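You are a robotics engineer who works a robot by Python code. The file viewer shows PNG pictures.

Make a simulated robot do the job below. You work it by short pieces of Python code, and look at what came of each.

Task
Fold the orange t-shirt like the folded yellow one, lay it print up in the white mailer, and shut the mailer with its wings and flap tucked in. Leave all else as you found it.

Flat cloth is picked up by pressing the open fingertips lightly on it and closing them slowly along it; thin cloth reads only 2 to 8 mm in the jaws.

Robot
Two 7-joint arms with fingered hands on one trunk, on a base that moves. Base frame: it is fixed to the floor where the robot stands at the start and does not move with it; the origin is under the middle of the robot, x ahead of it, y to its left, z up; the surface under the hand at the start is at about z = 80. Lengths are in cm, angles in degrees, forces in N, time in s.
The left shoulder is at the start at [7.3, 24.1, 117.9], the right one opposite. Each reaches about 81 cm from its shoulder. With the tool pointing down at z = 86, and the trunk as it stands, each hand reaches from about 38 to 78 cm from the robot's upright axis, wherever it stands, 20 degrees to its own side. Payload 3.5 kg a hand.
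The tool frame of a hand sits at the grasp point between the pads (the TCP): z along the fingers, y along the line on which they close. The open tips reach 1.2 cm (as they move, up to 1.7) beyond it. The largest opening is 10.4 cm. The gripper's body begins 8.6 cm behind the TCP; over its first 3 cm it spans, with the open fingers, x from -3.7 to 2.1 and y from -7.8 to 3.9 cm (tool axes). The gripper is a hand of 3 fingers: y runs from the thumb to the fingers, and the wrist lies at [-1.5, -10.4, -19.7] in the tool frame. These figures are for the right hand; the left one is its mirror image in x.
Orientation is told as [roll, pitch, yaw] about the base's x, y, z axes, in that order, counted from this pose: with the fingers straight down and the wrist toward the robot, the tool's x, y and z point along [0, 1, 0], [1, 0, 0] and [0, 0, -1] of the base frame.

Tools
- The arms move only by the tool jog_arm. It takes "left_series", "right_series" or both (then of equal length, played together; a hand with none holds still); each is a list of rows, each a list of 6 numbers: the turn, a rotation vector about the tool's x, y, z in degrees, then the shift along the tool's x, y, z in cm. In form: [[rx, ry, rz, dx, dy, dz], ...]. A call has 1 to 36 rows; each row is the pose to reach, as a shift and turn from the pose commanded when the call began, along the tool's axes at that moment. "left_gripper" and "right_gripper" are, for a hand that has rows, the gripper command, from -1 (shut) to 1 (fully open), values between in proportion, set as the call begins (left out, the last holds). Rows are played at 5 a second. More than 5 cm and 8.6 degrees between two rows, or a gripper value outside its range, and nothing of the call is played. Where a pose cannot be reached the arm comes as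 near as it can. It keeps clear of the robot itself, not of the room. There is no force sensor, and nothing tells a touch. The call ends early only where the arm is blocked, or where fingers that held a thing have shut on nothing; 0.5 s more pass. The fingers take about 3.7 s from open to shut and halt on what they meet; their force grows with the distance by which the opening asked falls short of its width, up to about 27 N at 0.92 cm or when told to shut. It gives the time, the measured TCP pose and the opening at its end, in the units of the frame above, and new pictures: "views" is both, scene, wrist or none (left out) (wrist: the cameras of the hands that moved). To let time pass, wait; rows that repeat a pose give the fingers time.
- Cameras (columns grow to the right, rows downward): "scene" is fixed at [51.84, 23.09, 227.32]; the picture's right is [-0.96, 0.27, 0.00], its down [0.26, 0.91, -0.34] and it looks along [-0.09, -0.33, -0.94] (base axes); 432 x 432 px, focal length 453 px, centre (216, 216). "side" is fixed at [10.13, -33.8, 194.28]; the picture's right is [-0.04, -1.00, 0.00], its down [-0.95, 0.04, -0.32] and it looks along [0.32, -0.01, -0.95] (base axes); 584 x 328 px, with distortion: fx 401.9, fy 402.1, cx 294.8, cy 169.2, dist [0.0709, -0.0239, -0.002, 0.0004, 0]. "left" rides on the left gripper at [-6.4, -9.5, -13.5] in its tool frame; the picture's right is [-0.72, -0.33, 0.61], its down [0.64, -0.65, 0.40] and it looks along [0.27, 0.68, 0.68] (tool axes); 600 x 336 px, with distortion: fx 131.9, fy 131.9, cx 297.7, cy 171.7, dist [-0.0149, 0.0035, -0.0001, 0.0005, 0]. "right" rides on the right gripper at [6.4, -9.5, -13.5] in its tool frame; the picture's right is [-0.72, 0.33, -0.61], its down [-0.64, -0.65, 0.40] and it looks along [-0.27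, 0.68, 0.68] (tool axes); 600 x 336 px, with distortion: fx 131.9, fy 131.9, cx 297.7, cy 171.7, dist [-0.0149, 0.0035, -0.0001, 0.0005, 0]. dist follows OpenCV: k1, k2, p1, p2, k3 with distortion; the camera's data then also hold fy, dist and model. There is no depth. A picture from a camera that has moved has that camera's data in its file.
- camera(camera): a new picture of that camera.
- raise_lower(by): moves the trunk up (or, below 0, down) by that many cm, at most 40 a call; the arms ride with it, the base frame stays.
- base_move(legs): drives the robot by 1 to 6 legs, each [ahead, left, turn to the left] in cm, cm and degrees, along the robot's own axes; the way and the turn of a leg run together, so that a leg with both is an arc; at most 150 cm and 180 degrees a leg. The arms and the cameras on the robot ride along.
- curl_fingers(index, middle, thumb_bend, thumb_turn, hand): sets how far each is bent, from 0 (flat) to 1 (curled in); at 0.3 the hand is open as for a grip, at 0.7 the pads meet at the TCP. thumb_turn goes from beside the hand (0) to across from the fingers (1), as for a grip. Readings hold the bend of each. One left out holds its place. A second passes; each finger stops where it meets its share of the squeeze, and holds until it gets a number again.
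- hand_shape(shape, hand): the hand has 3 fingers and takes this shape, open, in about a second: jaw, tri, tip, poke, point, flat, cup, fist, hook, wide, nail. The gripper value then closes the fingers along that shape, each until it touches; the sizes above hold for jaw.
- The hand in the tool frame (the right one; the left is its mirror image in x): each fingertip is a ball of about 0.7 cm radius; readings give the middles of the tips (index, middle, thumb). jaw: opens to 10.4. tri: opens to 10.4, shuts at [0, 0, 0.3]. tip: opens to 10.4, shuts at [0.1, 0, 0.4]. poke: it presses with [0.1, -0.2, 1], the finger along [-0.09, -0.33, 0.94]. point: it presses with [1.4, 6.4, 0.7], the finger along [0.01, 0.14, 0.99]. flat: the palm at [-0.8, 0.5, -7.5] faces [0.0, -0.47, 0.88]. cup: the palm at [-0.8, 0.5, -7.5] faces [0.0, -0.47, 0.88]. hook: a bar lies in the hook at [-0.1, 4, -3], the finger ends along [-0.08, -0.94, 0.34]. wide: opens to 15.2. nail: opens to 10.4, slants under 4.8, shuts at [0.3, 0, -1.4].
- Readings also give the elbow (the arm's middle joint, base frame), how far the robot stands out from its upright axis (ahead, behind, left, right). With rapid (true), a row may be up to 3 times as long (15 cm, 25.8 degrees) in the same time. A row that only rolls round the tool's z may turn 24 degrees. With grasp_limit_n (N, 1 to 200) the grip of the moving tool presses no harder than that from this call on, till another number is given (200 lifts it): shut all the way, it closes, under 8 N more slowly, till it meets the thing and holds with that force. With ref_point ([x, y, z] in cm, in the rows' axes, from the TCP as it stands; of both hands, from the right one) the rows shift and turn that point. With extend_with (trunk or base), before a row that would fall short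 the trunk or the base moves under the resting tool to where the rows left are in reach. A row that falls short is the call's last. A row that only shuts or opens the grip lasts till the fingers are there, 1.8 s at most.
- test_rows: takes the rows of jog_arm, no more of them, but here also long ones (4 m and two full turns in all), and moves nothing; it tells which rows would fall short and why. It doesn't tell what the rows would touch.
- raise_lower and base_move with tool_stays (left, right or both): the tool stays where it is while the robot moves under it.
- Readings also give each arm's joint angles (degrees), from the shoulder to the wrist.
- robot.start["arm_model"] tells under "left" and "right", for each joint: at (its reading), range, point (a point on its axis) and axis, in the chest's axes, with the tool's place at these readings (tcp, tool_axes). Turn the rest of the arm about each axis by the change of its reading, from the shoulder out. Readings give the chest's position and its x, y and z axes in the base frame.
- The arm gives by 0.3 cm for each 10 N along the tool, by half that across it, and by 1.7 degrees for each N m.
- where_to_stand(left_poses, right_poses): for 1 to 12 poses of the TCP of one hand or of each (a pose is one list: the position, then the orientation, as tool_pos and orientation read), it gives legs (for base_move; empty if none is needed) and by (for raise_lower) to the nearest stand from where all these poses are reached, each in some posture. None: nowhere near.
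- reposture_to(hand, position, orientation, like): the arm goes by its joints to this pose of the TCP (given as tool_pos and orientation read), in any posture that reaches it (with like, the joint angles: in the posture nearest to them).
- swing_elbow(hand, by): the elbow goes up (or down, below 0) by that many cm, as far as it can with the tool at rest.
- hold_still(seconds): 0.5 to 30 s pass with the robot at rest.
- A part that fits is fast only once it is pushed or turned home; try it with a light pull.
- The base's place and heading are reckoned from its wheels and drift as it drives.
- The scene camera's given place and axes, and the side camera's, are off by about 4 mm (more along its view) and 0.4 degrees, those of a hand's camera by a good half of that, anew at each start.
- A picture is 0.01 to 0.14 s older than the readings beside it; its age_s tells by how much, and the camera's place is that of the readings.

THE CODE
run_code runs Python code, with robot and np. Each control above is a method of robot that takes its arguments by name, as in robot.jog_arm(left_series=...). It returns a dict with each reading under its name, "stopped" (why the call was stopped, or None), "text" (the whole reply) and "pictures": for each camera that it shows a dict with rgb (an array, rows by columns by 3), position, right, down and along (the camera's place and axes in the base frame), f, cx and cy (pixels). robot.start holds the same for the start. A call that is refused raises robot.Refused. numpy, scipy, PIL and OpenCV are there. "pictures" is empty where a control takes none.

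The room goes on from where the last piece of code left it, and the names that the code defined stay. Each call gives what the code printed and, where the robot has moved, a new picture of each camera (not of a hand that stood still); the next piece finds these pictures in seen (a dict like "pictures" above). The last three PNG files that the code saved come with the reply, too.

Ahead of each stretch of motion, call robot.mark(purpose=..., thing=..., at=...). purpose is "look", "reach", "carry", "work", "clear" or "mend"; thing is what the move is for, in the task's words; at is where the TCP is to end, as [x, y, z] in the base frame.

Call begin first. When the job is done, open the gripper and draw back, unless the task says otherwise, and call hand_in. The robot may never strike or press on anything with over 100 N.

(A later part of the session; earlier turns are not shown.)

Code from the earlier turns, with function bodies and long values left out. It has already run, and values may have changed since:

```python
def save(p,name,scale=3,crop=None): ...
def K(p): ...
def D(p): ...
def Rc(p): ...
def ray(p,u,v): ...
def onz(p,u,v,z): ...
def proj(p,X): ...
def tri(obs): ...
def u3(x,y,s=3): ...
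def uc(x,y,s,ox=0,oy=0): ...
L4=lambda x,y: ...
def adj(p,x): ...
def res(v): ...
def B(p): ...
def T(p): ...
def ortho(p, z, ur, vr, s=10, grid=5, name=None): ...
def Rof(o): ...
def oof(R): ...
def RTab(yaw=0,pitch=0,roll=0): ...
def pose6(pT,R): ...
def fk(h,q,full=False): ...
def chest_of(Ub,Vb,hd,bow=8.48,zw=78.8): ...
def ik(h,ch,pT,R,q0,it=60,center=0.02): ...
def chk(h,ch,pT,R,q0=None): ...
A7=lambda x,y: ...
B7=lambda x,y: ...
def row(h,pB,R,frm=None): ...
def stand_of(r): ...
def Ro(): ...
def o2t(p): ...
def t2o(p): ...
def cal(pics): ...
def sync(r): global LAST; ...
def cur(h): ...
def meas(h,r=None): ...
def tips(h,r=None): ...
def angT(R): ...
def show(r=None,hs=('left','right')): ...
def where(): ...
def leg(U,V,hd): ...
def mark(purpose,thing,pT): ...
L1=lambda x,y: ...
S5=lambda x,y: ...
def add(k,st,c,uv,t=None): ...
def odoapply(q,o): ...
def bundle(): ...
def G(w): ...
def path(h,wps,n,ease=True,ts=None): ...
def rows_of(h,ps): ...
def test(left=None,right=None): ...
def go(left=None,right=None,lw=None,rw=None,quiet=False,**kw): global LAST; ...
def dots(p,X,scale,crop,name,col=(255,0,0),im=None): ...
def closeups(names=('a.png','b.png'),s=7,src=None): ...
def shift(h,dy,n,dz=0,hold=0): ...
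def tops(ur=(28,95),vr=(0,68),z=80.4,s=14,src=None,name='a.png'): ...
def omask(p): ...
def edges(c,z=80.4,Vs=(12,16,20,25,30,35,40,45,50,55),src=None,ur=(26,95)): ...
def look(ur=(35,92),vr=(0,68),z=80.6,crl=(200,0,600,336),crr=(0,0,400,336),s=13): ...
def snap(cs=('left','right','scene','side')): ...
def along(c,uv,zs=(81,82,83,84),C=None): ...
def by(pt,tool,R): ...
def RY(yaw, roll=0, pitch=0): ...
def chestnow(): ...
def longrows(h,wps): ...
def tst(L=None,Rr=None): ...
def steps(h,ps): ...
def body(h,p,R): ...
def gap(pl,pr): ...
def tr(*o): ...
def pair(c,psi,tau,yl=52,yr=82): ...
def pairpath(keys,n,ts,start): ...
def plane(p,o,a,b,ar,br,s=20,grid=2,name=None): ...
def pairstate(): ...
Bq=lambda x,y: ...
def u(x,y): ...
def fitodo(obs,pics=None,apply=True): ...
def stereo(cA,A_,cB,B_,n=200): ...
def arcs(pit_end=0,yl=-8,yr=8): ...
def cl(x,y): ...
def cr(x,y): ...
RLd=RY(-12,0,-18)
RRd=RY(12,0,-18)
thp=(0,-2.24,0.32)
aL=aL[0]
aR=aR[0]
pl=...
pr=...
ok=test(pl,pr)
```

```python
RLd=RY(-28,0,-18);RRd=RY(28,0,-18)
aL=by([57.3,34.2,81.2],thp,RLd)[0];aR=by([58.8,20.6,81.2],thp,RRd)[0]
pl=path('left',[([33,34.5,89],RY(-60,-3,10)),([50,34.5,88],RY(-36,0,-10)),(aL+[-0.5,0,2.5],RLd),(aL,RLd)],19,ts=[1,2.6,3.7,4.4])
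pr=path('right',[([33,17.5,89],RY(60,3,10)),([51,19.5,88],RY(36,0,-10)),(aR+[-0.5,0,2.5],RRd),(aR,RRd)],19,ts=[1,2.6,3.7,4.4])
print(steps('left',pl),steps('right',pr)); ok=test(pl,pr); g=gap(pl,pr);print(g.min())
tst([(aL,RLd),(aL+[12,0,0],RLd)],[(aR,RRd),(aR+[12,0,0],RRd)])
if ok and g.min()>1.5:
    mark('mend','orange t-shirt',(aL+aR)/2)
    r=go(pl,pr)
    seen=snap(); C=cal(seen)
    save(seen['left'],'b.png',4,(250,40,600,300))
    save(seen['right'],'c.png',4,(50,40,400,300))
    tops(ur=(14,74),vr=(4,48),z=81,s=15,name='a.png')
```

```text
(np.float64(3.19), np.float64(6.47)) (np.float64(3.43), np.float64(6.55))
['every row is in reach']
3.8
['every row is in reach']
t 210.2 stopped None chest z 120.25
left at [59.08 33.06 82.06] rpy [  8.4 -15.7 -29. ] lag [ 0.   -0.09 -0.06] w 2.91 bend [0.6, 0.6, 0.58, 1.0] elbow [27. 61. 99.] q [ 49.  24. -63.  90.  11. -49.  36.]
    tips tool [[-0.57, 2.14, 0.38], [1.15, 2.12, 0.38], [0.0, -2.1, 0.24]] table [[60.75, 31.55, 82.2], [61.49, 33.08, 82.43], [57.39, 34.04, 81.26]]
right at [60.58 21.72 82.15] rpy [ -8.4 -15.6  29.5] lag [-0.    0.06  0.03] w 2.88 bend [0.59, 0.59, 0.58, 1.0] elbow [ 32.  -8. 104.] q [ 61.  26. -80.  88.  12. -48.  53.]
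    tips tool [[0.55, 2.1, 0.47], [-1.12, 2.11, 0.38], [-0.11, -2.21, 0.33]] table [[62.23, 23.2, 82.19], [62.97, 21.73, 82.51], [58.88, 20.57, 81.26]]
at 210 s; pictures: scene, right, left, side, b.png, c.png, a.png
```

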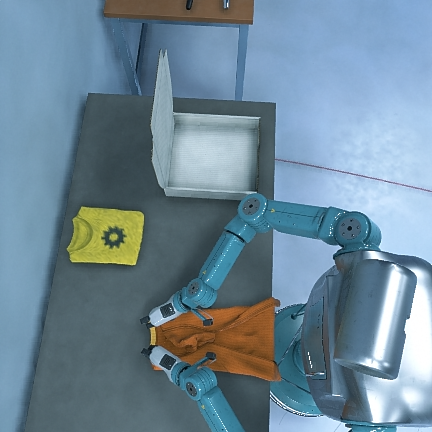

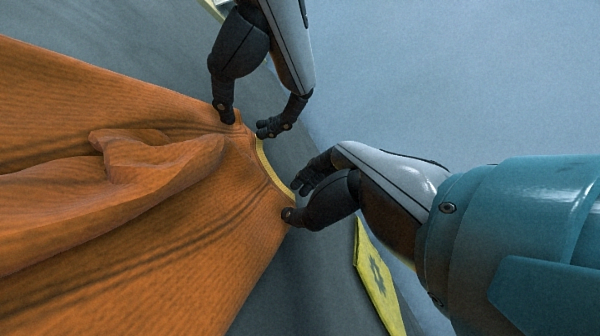

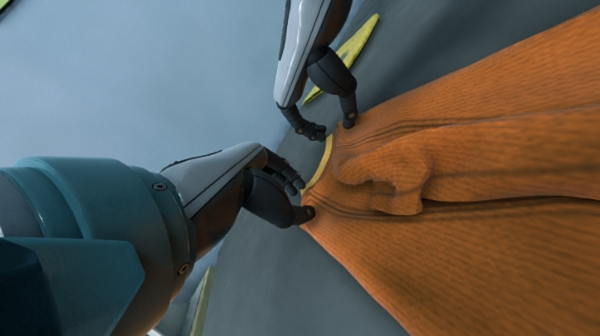

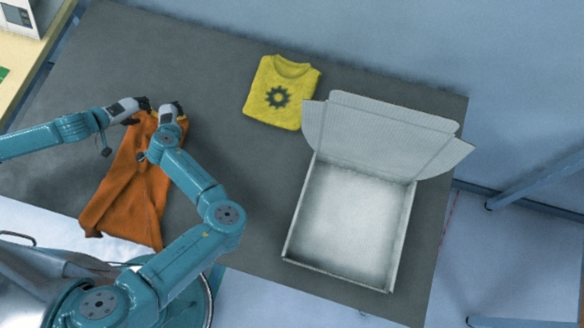

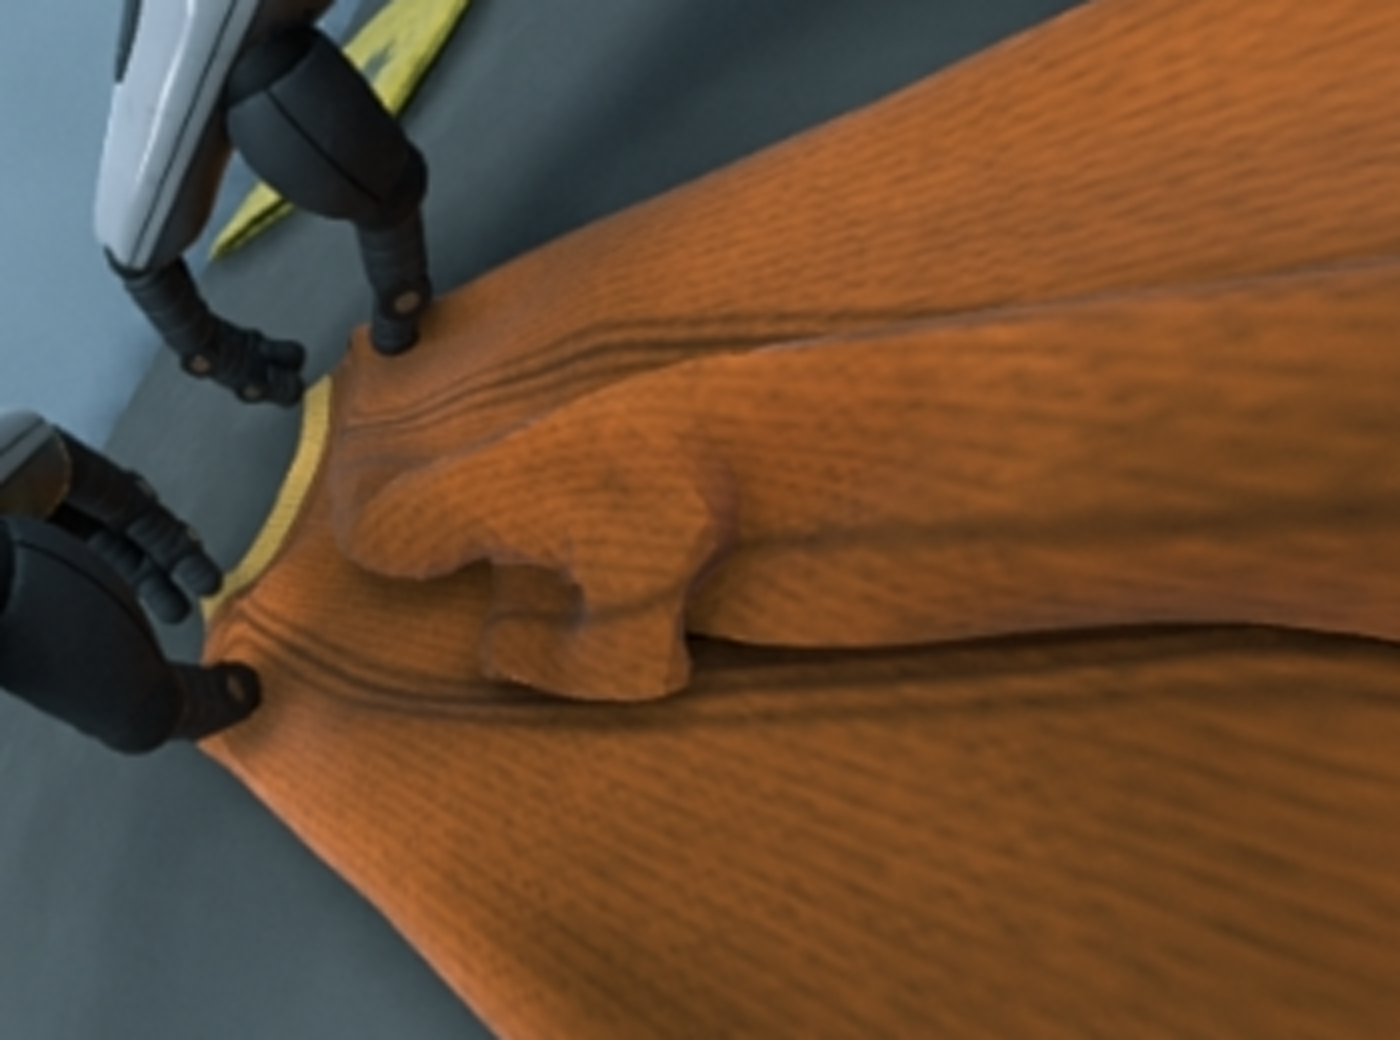

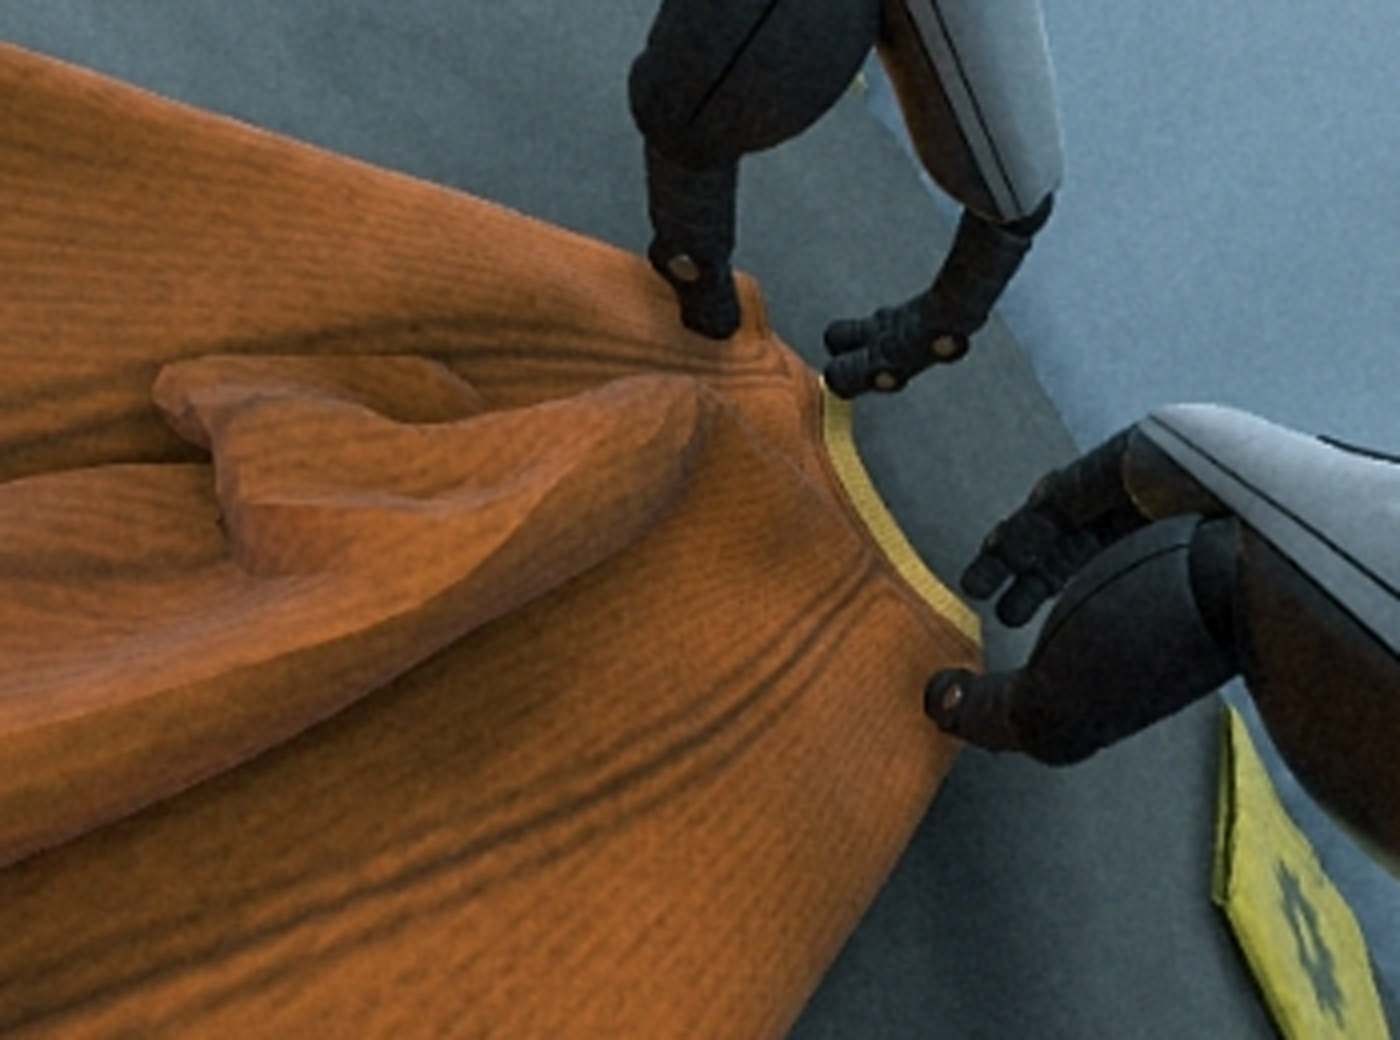

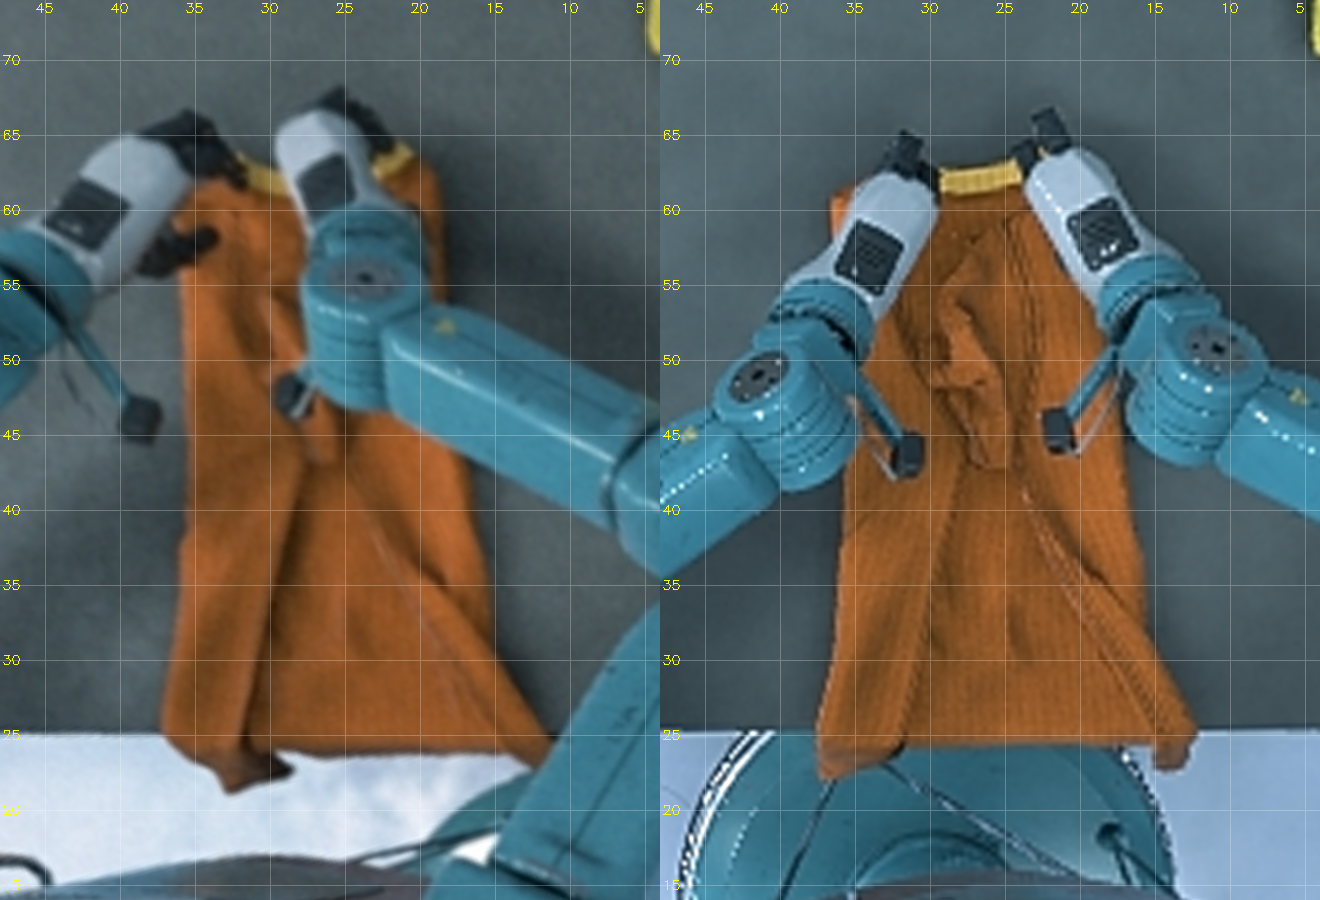

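```python
pl=path('left',[(aL+[0.5,0,-0.1],RLd),(aL+[12.8,0,-0.05],RLd)],12,ts=[1,8])
pr=path('right',[(aR+[0.5,0,-0.13],RRd),(aR+[12.2,0,-0.1],RRd)],12,ts=[1,8])
ok=test(pl,pr)
if ok:
    mark('mend','orange t-shirt',(aL+aR)/2+[12.5,0,0])
    r=go(pl,pr)
    seen=snap(); C=cal(seen)
    tops(ur=(20,82),vr=(4,48),z=81,s=15,name='a.png')
```

```text
['every row is in reach']
t 213.1 stopped None chest z 120.25
left at [71.81 32.96 82.05] rpy [  8.3 -15.6 -29. ] lag [-0.08 -0.19 -0.02] w 2.97 bend [0.6, 0.6, 0.58, 1.0] elbow [ 34.  51. 105.] q [ 66.   6. -66.  42.  36. -28.  14.]
    tips tool [[-0.57, 2.14, 0.38], [1.15, 2.12, 0.38], [0.0, -2.12, 0.19]] table [[73.47, 31.45, 82.18], [74.22, 32.98, 82.42], [70.08, 33.95, 81.3]]
right at [72.79 21.73 82.15] rpy [ -8.6 -15.9  29.1] lag [0.   0.08 0.13] w 2.79 bend [0.59, 0.59, 0.59, 1.0] elbow [ 36.   2. 107.] q [ 73.   7. -86.  41.  39. -24.  31.]
    tips tool [[0.55, 2.1, 0.47], [-1.12, 2.11, 0.38], [0.0, -2.17, 0.3]] table [[74.45, 23.2, 82.2], [75.17, 21.72, 82.53], [71.05, 20.71, 81.27]]
at 213 s; pictures: scene, right, left, side, a.png
```

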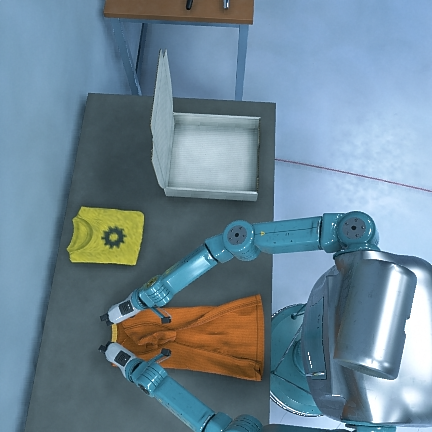

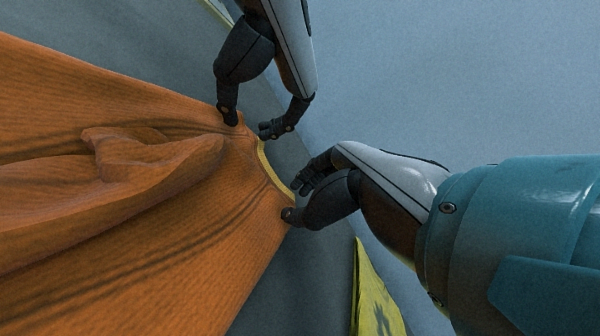

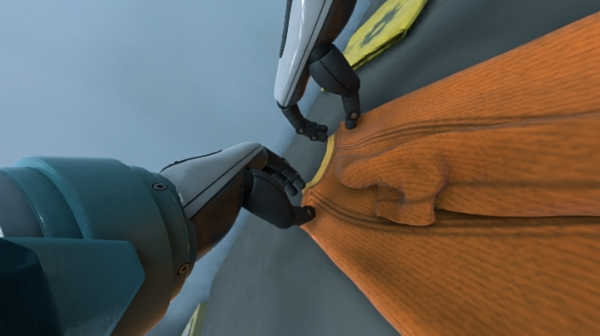

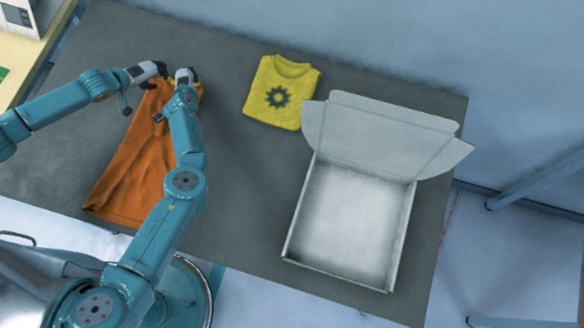

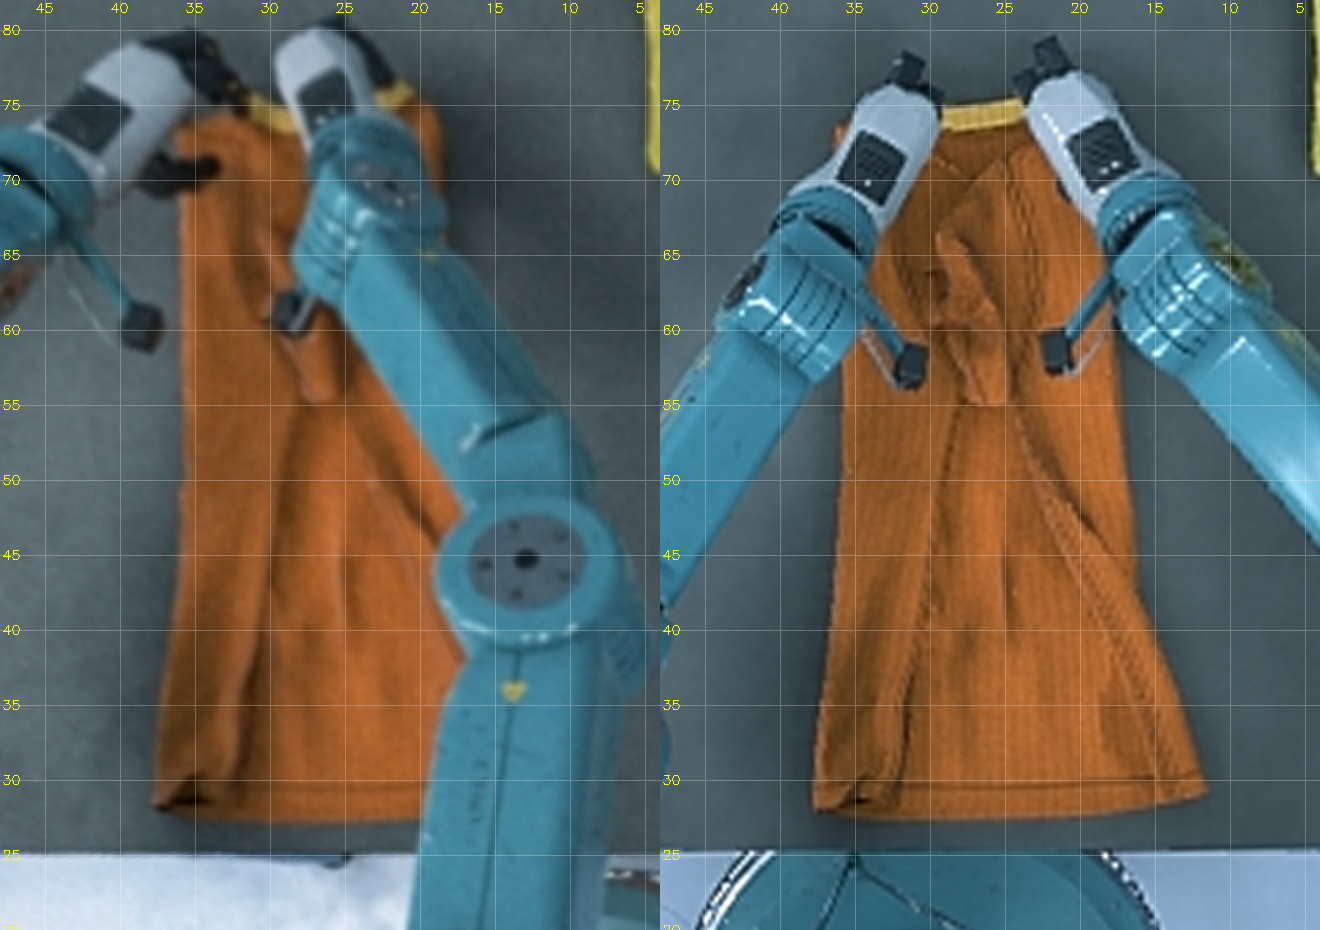

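```python
pL0,_=cur('left');pR0,_=cur('right')
pl=path('left',[(pL0+[-1,0.3,3.5],RLd),([52,35,89],RY(-48,0,-6)),([32.5,34.3,86],RY(-75,-3,4))],17,ts=[1,2.6,4.2])
pr=path('right',[(pR0+[-1,-0.3,3.5],RRd),([52,18,89],RY(48,0,-6)),([32.8,14.5,86],RY(75,3,4))],17,ts=[1,2.6,4.2])
print(steps('left',pl),steps('right',pr)); ok=test(pl,pr); g=gap(pl,pr);print(g.min())
if ok:
    mark('mend','hem of the orange t-shirt',[32.6,24.4,86])
    r=go(pl,pr)
    seen=snap(); C=cal(seen)
    tops(ur=(20,82),vr=(4,48),z=81,s=15,name='a.png')
    save(seen['left'],'b.png',8,(240,90,400,250))
    save(seen['right'],'c.png',8,(200,90,360,250))
```

```text
(np.float64(4.7), np.float64(5.95)) (np.float64(4.97), np.float64(5.95))
['every row is in reach']
3.7
t 217.0 stopped None chest z 120.27
left at [32.49 34.21 85.9 ] rpy [ -4.8  -1.7 -75. ] lag [-0.01 -0.09 -0.1 ] w 2.94 bend [0.6, 0.6, 0.58, 1.0] elbow [ 23.  72. 106.] q [ 55.  50. -76. 130.  62. -53.  -0.]
    tips tool [[-0.57, 2.14, 0.38], [1.15, 2.12, 0.38], [0.01, -2.27, 0.31]] table [[32.47, 31.98, 85.63], [34.12, 32.44, 85.49], [31.89, 36.39, 85.52]]
right at [32.88 14.53 85.9 ] rpy [ 4.7 -2.  75.2] lag [ 0.08  0.03 -0.1 ] w 2.91 bend [0.59, 0.59, 0.58, 1.0] elbow [ 25. -23. 113.] q [  76.   61. -101.  132.   66.  -37.    1.]
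    tips tool [[0.55, 2.1, 0.47], [-1.12, 2.11, 0.38], [0.08, -2.24, 0.28]] table [[32.85, 16.72, 85.55], [34.47, 16.3, 85.5], [32.21, 12.4, 85.55]]
at 217 s; pictures: scene, right, left, side, a.png, b.png, c.png
```

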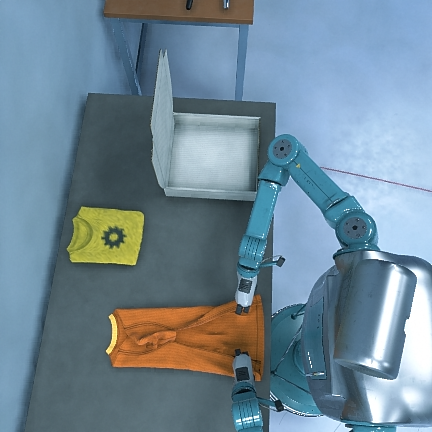

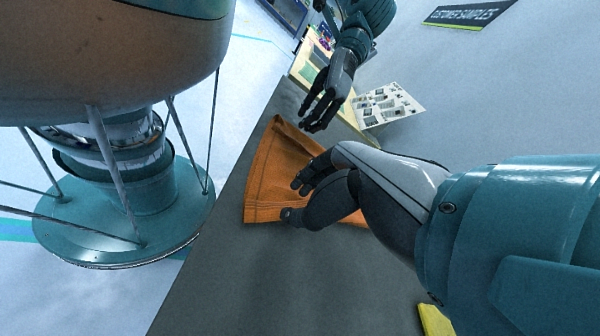

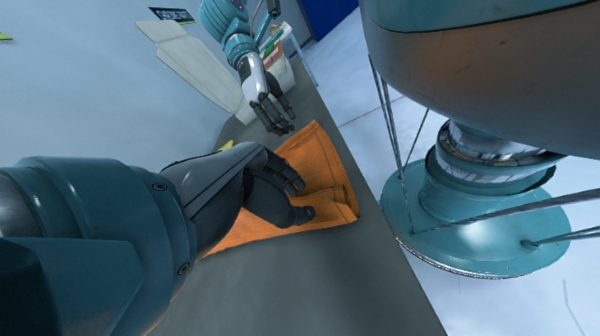

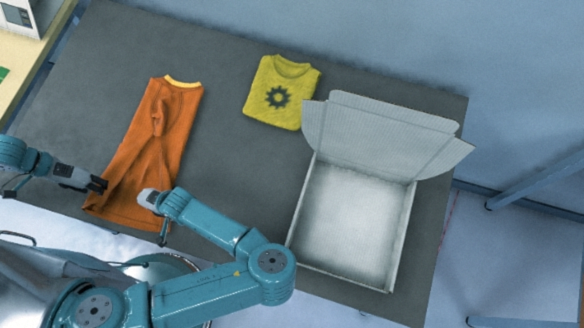

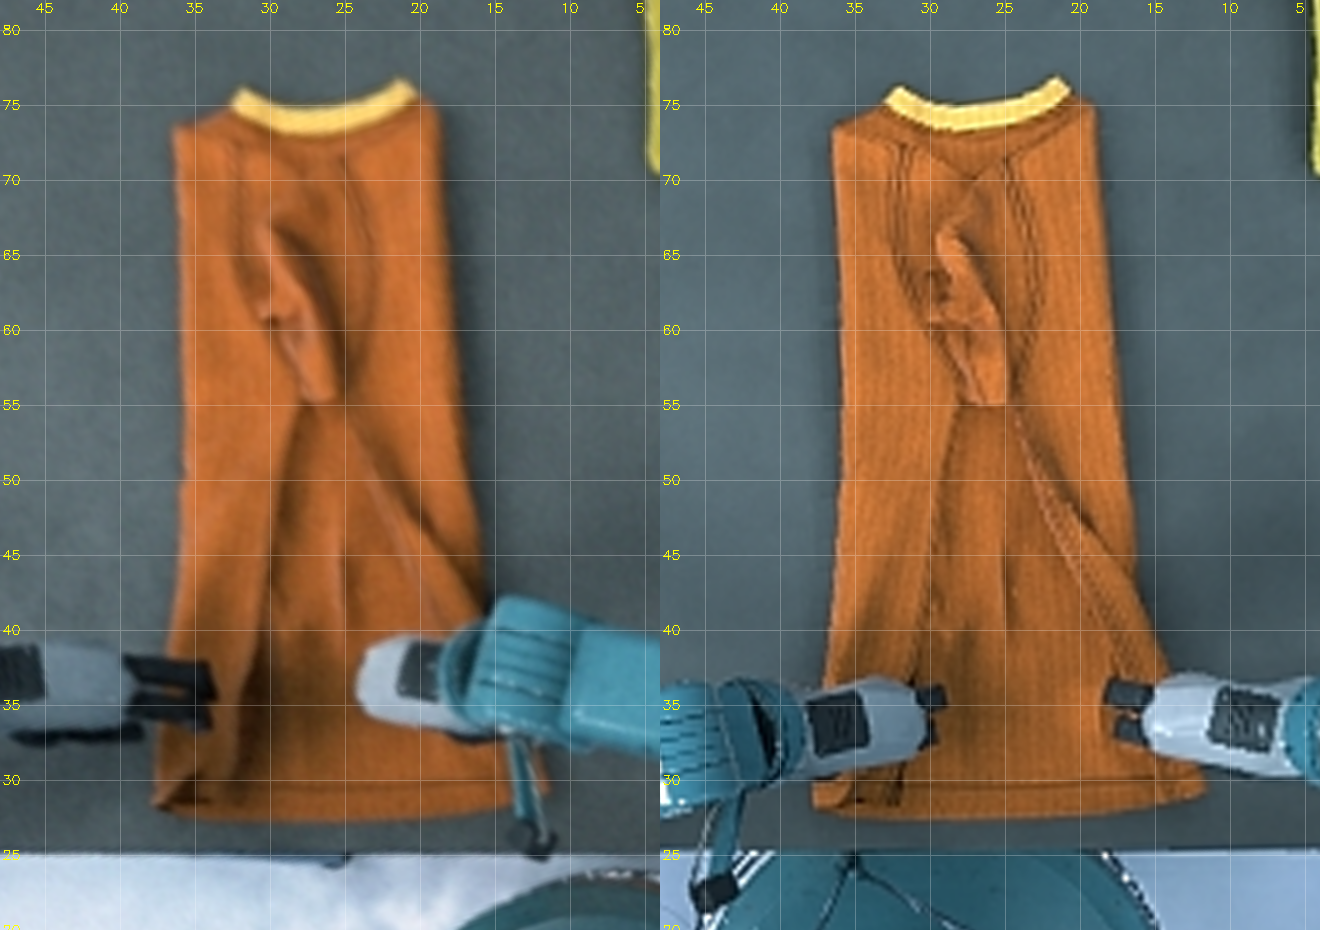

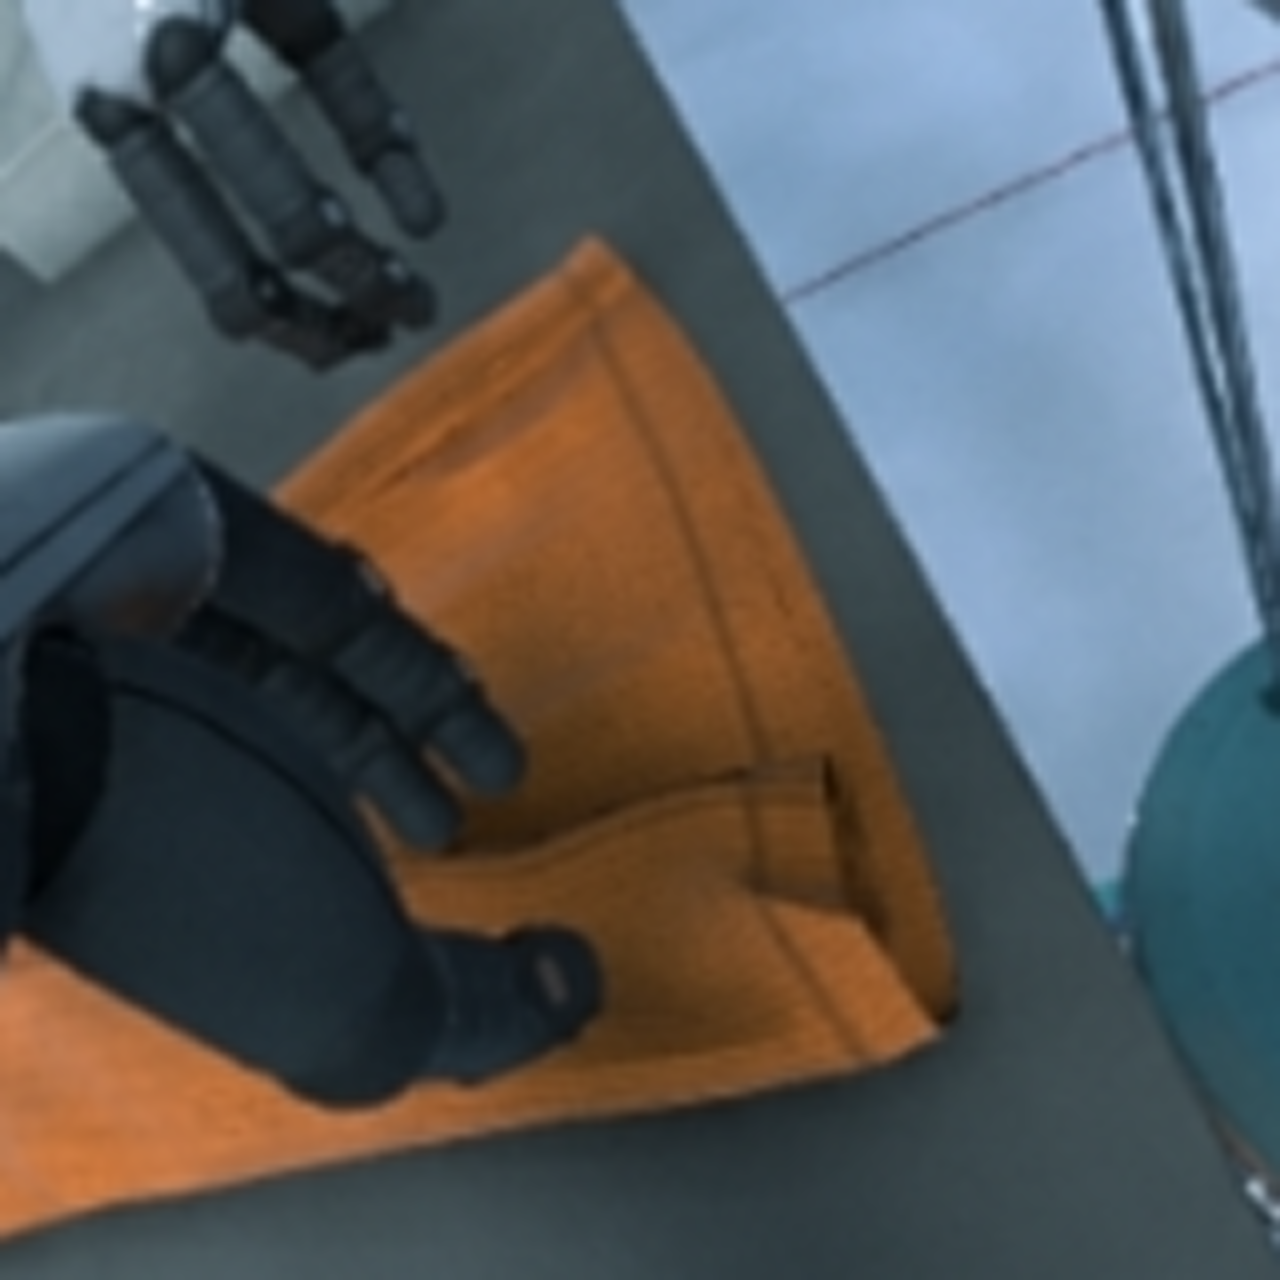

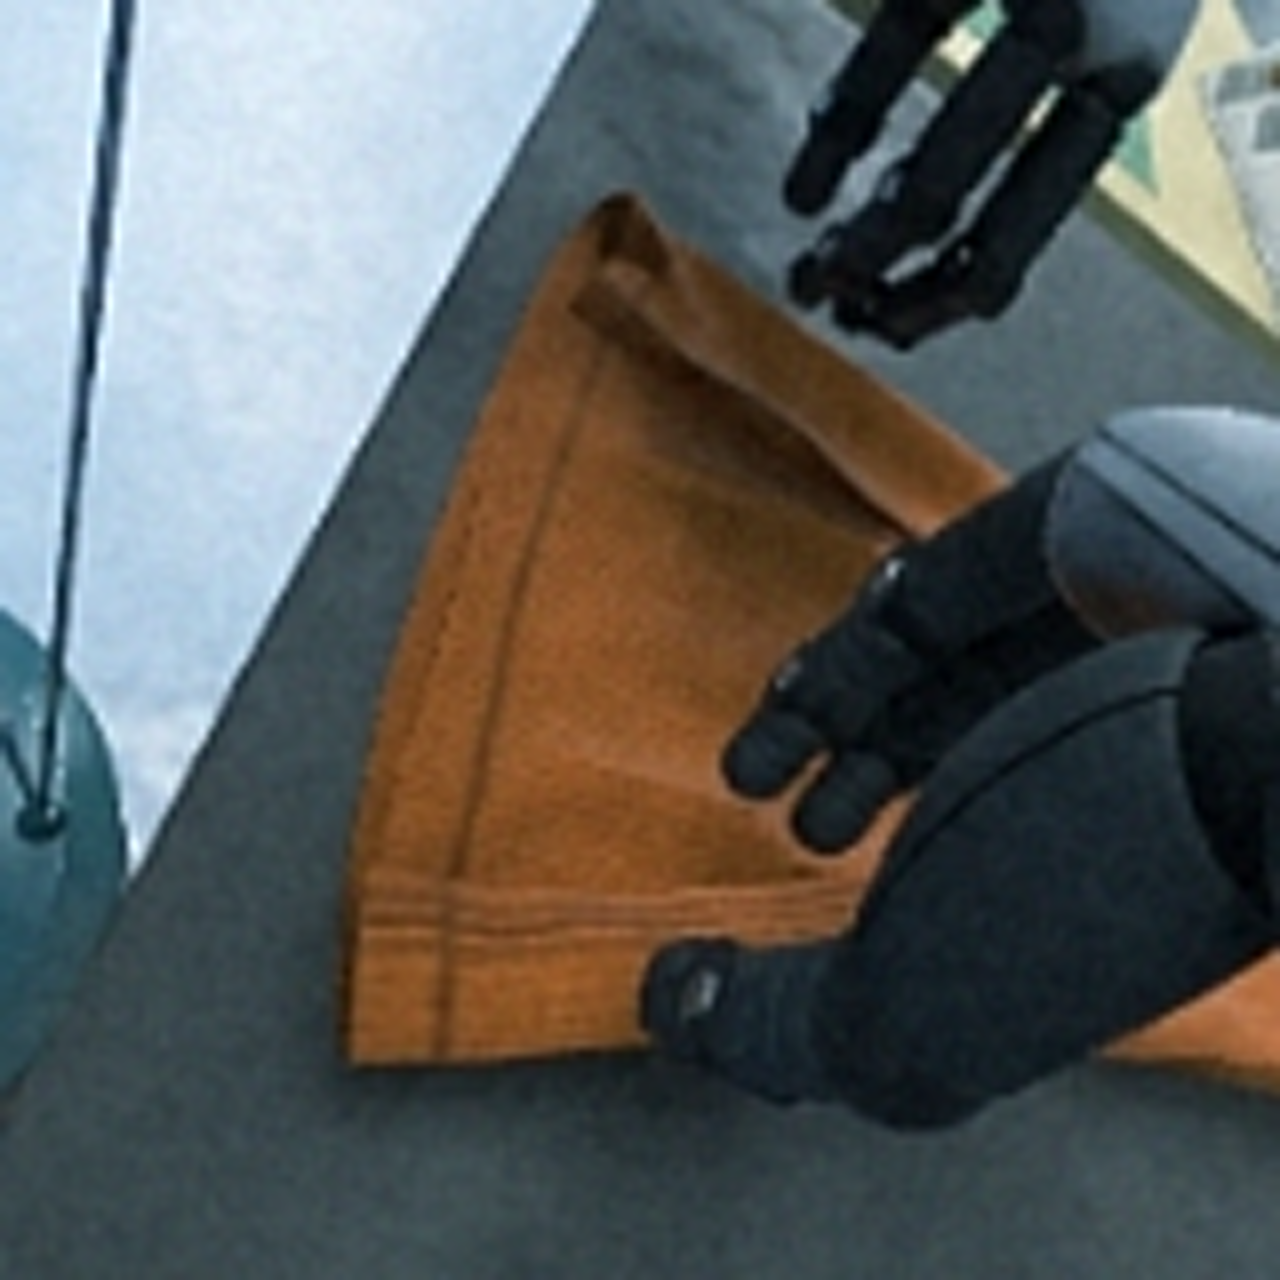

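```python
def cl(x,y): return uc(x,y,8,240,90)
def cr(x,y): return uc(x,y,8,200,90)
print('L panel corner',tr(('left',cl(828,760)),('right',cr(573,306))))
print('L hump',tr(('left',cl(862,912)),('right',cr(668,262))))
print('L fold top',tr(('left',cl(942,1032)),('right',cr(628,194))))
print('R fold',tr(('left',cl(595,237)),('right',cr(350,1062))))
print('R panel corner',tr(('left',cl(637,282)),('right',cr(362,872))))
stereo('left',[cl(750,775),cl(660,800),cl(560,845),cl(470,860)],'right',[cr(590,322),cr(640,335),cr(700,365),cr(770,410),cr(850,480),cr(910,535)])
stereo('right',[cr(450,880),cr(600,895),cr(760,885),cr(850,872)],'left',[cl(615,300),cl(560,345),cl(470,420),cl(400,470),cl(340,515)])
```

```text
L panel corner (array([27.68, 31.87, 80.88]), [0.02, 0.02])
L hump (array([28.81, 35.12, 81.59]), [0.85, 0.85])
L fold top (array([27.64, 37.41, 81.54]), [0.21, 0.21])
R fold (array([28.78, 11.18, 80.71]), [0.05, 0.05])
R panel corner (array([27.97, 14.37, 80.58]), [0.04, 0.04])
[29.15 31.7  81.18] 0.01
[30.98 31.66 81.53] 0.0
[33.39 31.73 81.49] 0.0
[35.64 31.22 81.48] 0.01
[29.48 14.78 80.61] 0.0
[32.48 15.55 80.63] 0.01
[35.9  16.88 81.09] 0.0
[37.98 17.82 81.54] 0.01
at 217 s; pictures: none, as the robot has not moved
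```

```python
RLp_=RY(-78,0,0);RRp_=RY(75,1,0)
mark('reach','side panels of the orange t-shirt',[31.3,23.8,81.8])
r=go(path('left',[([30.7,32.8,81.95],RLp_)],5),path('right',[([31.6,14.8,81.68],RRp_)],5))
r=go(path('left',[([30.8,32.3,81.95],RLp_)],7,ease=False),path('right',[([31.8,15.6,81.66],RRp_)],7,ease=False),0,0)
mark('work','side panels of the orange t-shirt',[31.3,24.5,85])
r=go(path('left',[([30.8,31.2,84.3],RY(-78,-6,2))],5),path('right',[([31.8,18.0,85.3],RY(75,7,2))],5))
seen=snap(); C=cal(seen)
tops(ur=(20,82),vr=(4,48),z=81,s=15,name='a.png')
save(seen['left'],'b.png',8,(240,90,400,250))
save(seen['right'],'c.png',8,(200,90,360,250))
```

```text
t 218.5 stopped None chest z 120.18
left at [30.71 32.67 81.8 ] rpy [  0.    0.  -77.8] lag [ 0.01 -0.13 -0.15] w 2.94 bend [0.6, 0.6, 0.58, 1.0] elbow [ 23.  70. 103.] q [ 51.  46. -82. 129.  48. -53.   2.]
    tips tool [[-0.57, 2.14, 0.38], [1.15, 2.12, 0.38], [0.01, -2.27, 0.31]] table [[30.6, 30.46, 81.42], [32.28, 30.84, 81.42], [30.24, 34.89, 81.49]]
right at [31.74 14.81 81.63] rpy [ 0.3 -1.1 75.2] lag [ 0.14  0.01 -0.05] w 2.91 bend [0.59, 0.59, 0.58, 1.0] elbow [ 24. -22. 110.] q [  67.   59. -101.  132.   46.  -37.   10.]
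    tips tool [[0.55, 2.1, 0.47], [-1.12, 2.11, 0.38], [0.08, -2.24, 0.28]] table [[31.74, 16.99, 81.2], [33.36, 16.57, 81.28], [31.08, 12.67, 81.31]]
t 220.4 stopped None chest z 120.18
left at [30.82 32.21 81.87] rpy [  0.    0.  -77.8] lag [ 0.02 -0.09 -0.08] w 0.0 bend [0.71, 0.71, 0.7, 1.0] elbow [ 23.  70. 103.] q [ 51.  45. -82. 129.  47. -54.   3.]
    tips tool [[-0.65, 0.04, 0.32], [1.02, 0.16, 0.51], [0.09, -0.9, 0.42]] table [[30.2, 32.03, 81.55], [31.85, 32.26, 81.36], [30.72, 33.1, 81.45]]
right at [31.81 15.57 81.57] rpy [ 0.4 -1.1 75.2] lag [ 0.01 -0.03 -0.09] w 0.0 bend [0.72, 0.71, 0.7, 1.0] elbow [ 25. -21. 110.] q [  66.   57. -100.  131.   46.  -38.   11.]
    tips tool [[0.54, -0.3, 0.2], [-0.87, 0.2, 0.38], [-0.13, -0.9, 0.3]] table [[31.21, 15.42, 81.37], [32.7, 15.55, 81.19], [31.71, 14.67, 81.25]]
t 222.1 stopped None chest z 120.28
left at [30.81 31.14 84.17] rpy [ -3.3  -5.2 -77.7] lag [ 0.01 -0.06 -0.13] w 0.0 bend [0.7, 0.72, 0.7, 1.0] elbow [ 23.  70. 104.] q [ 52.  46. -80. 130.  54. -49.   1.]
    tips tool [[-0.64, 0.16, 0.4], [1.15, 0.12, 0.31], [0.09, -0.36, 0.16]] table [[30.21, 30.81, 83.82], [31.95, 31.23, 83.81], [30.82, 31.49, 83.97]]
right at [31.88 17.98 85.18] rpy [ 3.6 -6.3 75. ] lag [ 0.08 -0.02 -0.12] w 0.0 bend [0.72, 0.71, 0.7, 1.0] elbow [ 25. -21. 111.] q [  70.   57. -100.  133.   52.  -34.   11.]
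    tips tool [[0.55, -0.51, 0.06], [-1.17, 0.24, 0.42], [-0.12, -0.75, 0.29]] table [[31.21, 17.64, 85.1], [33.06, 17.97, 84.72], [31.79, 17.27, 84.8]]
at 223 s; pictures: scene, right, left, side, a.png, b.png, c.png
```

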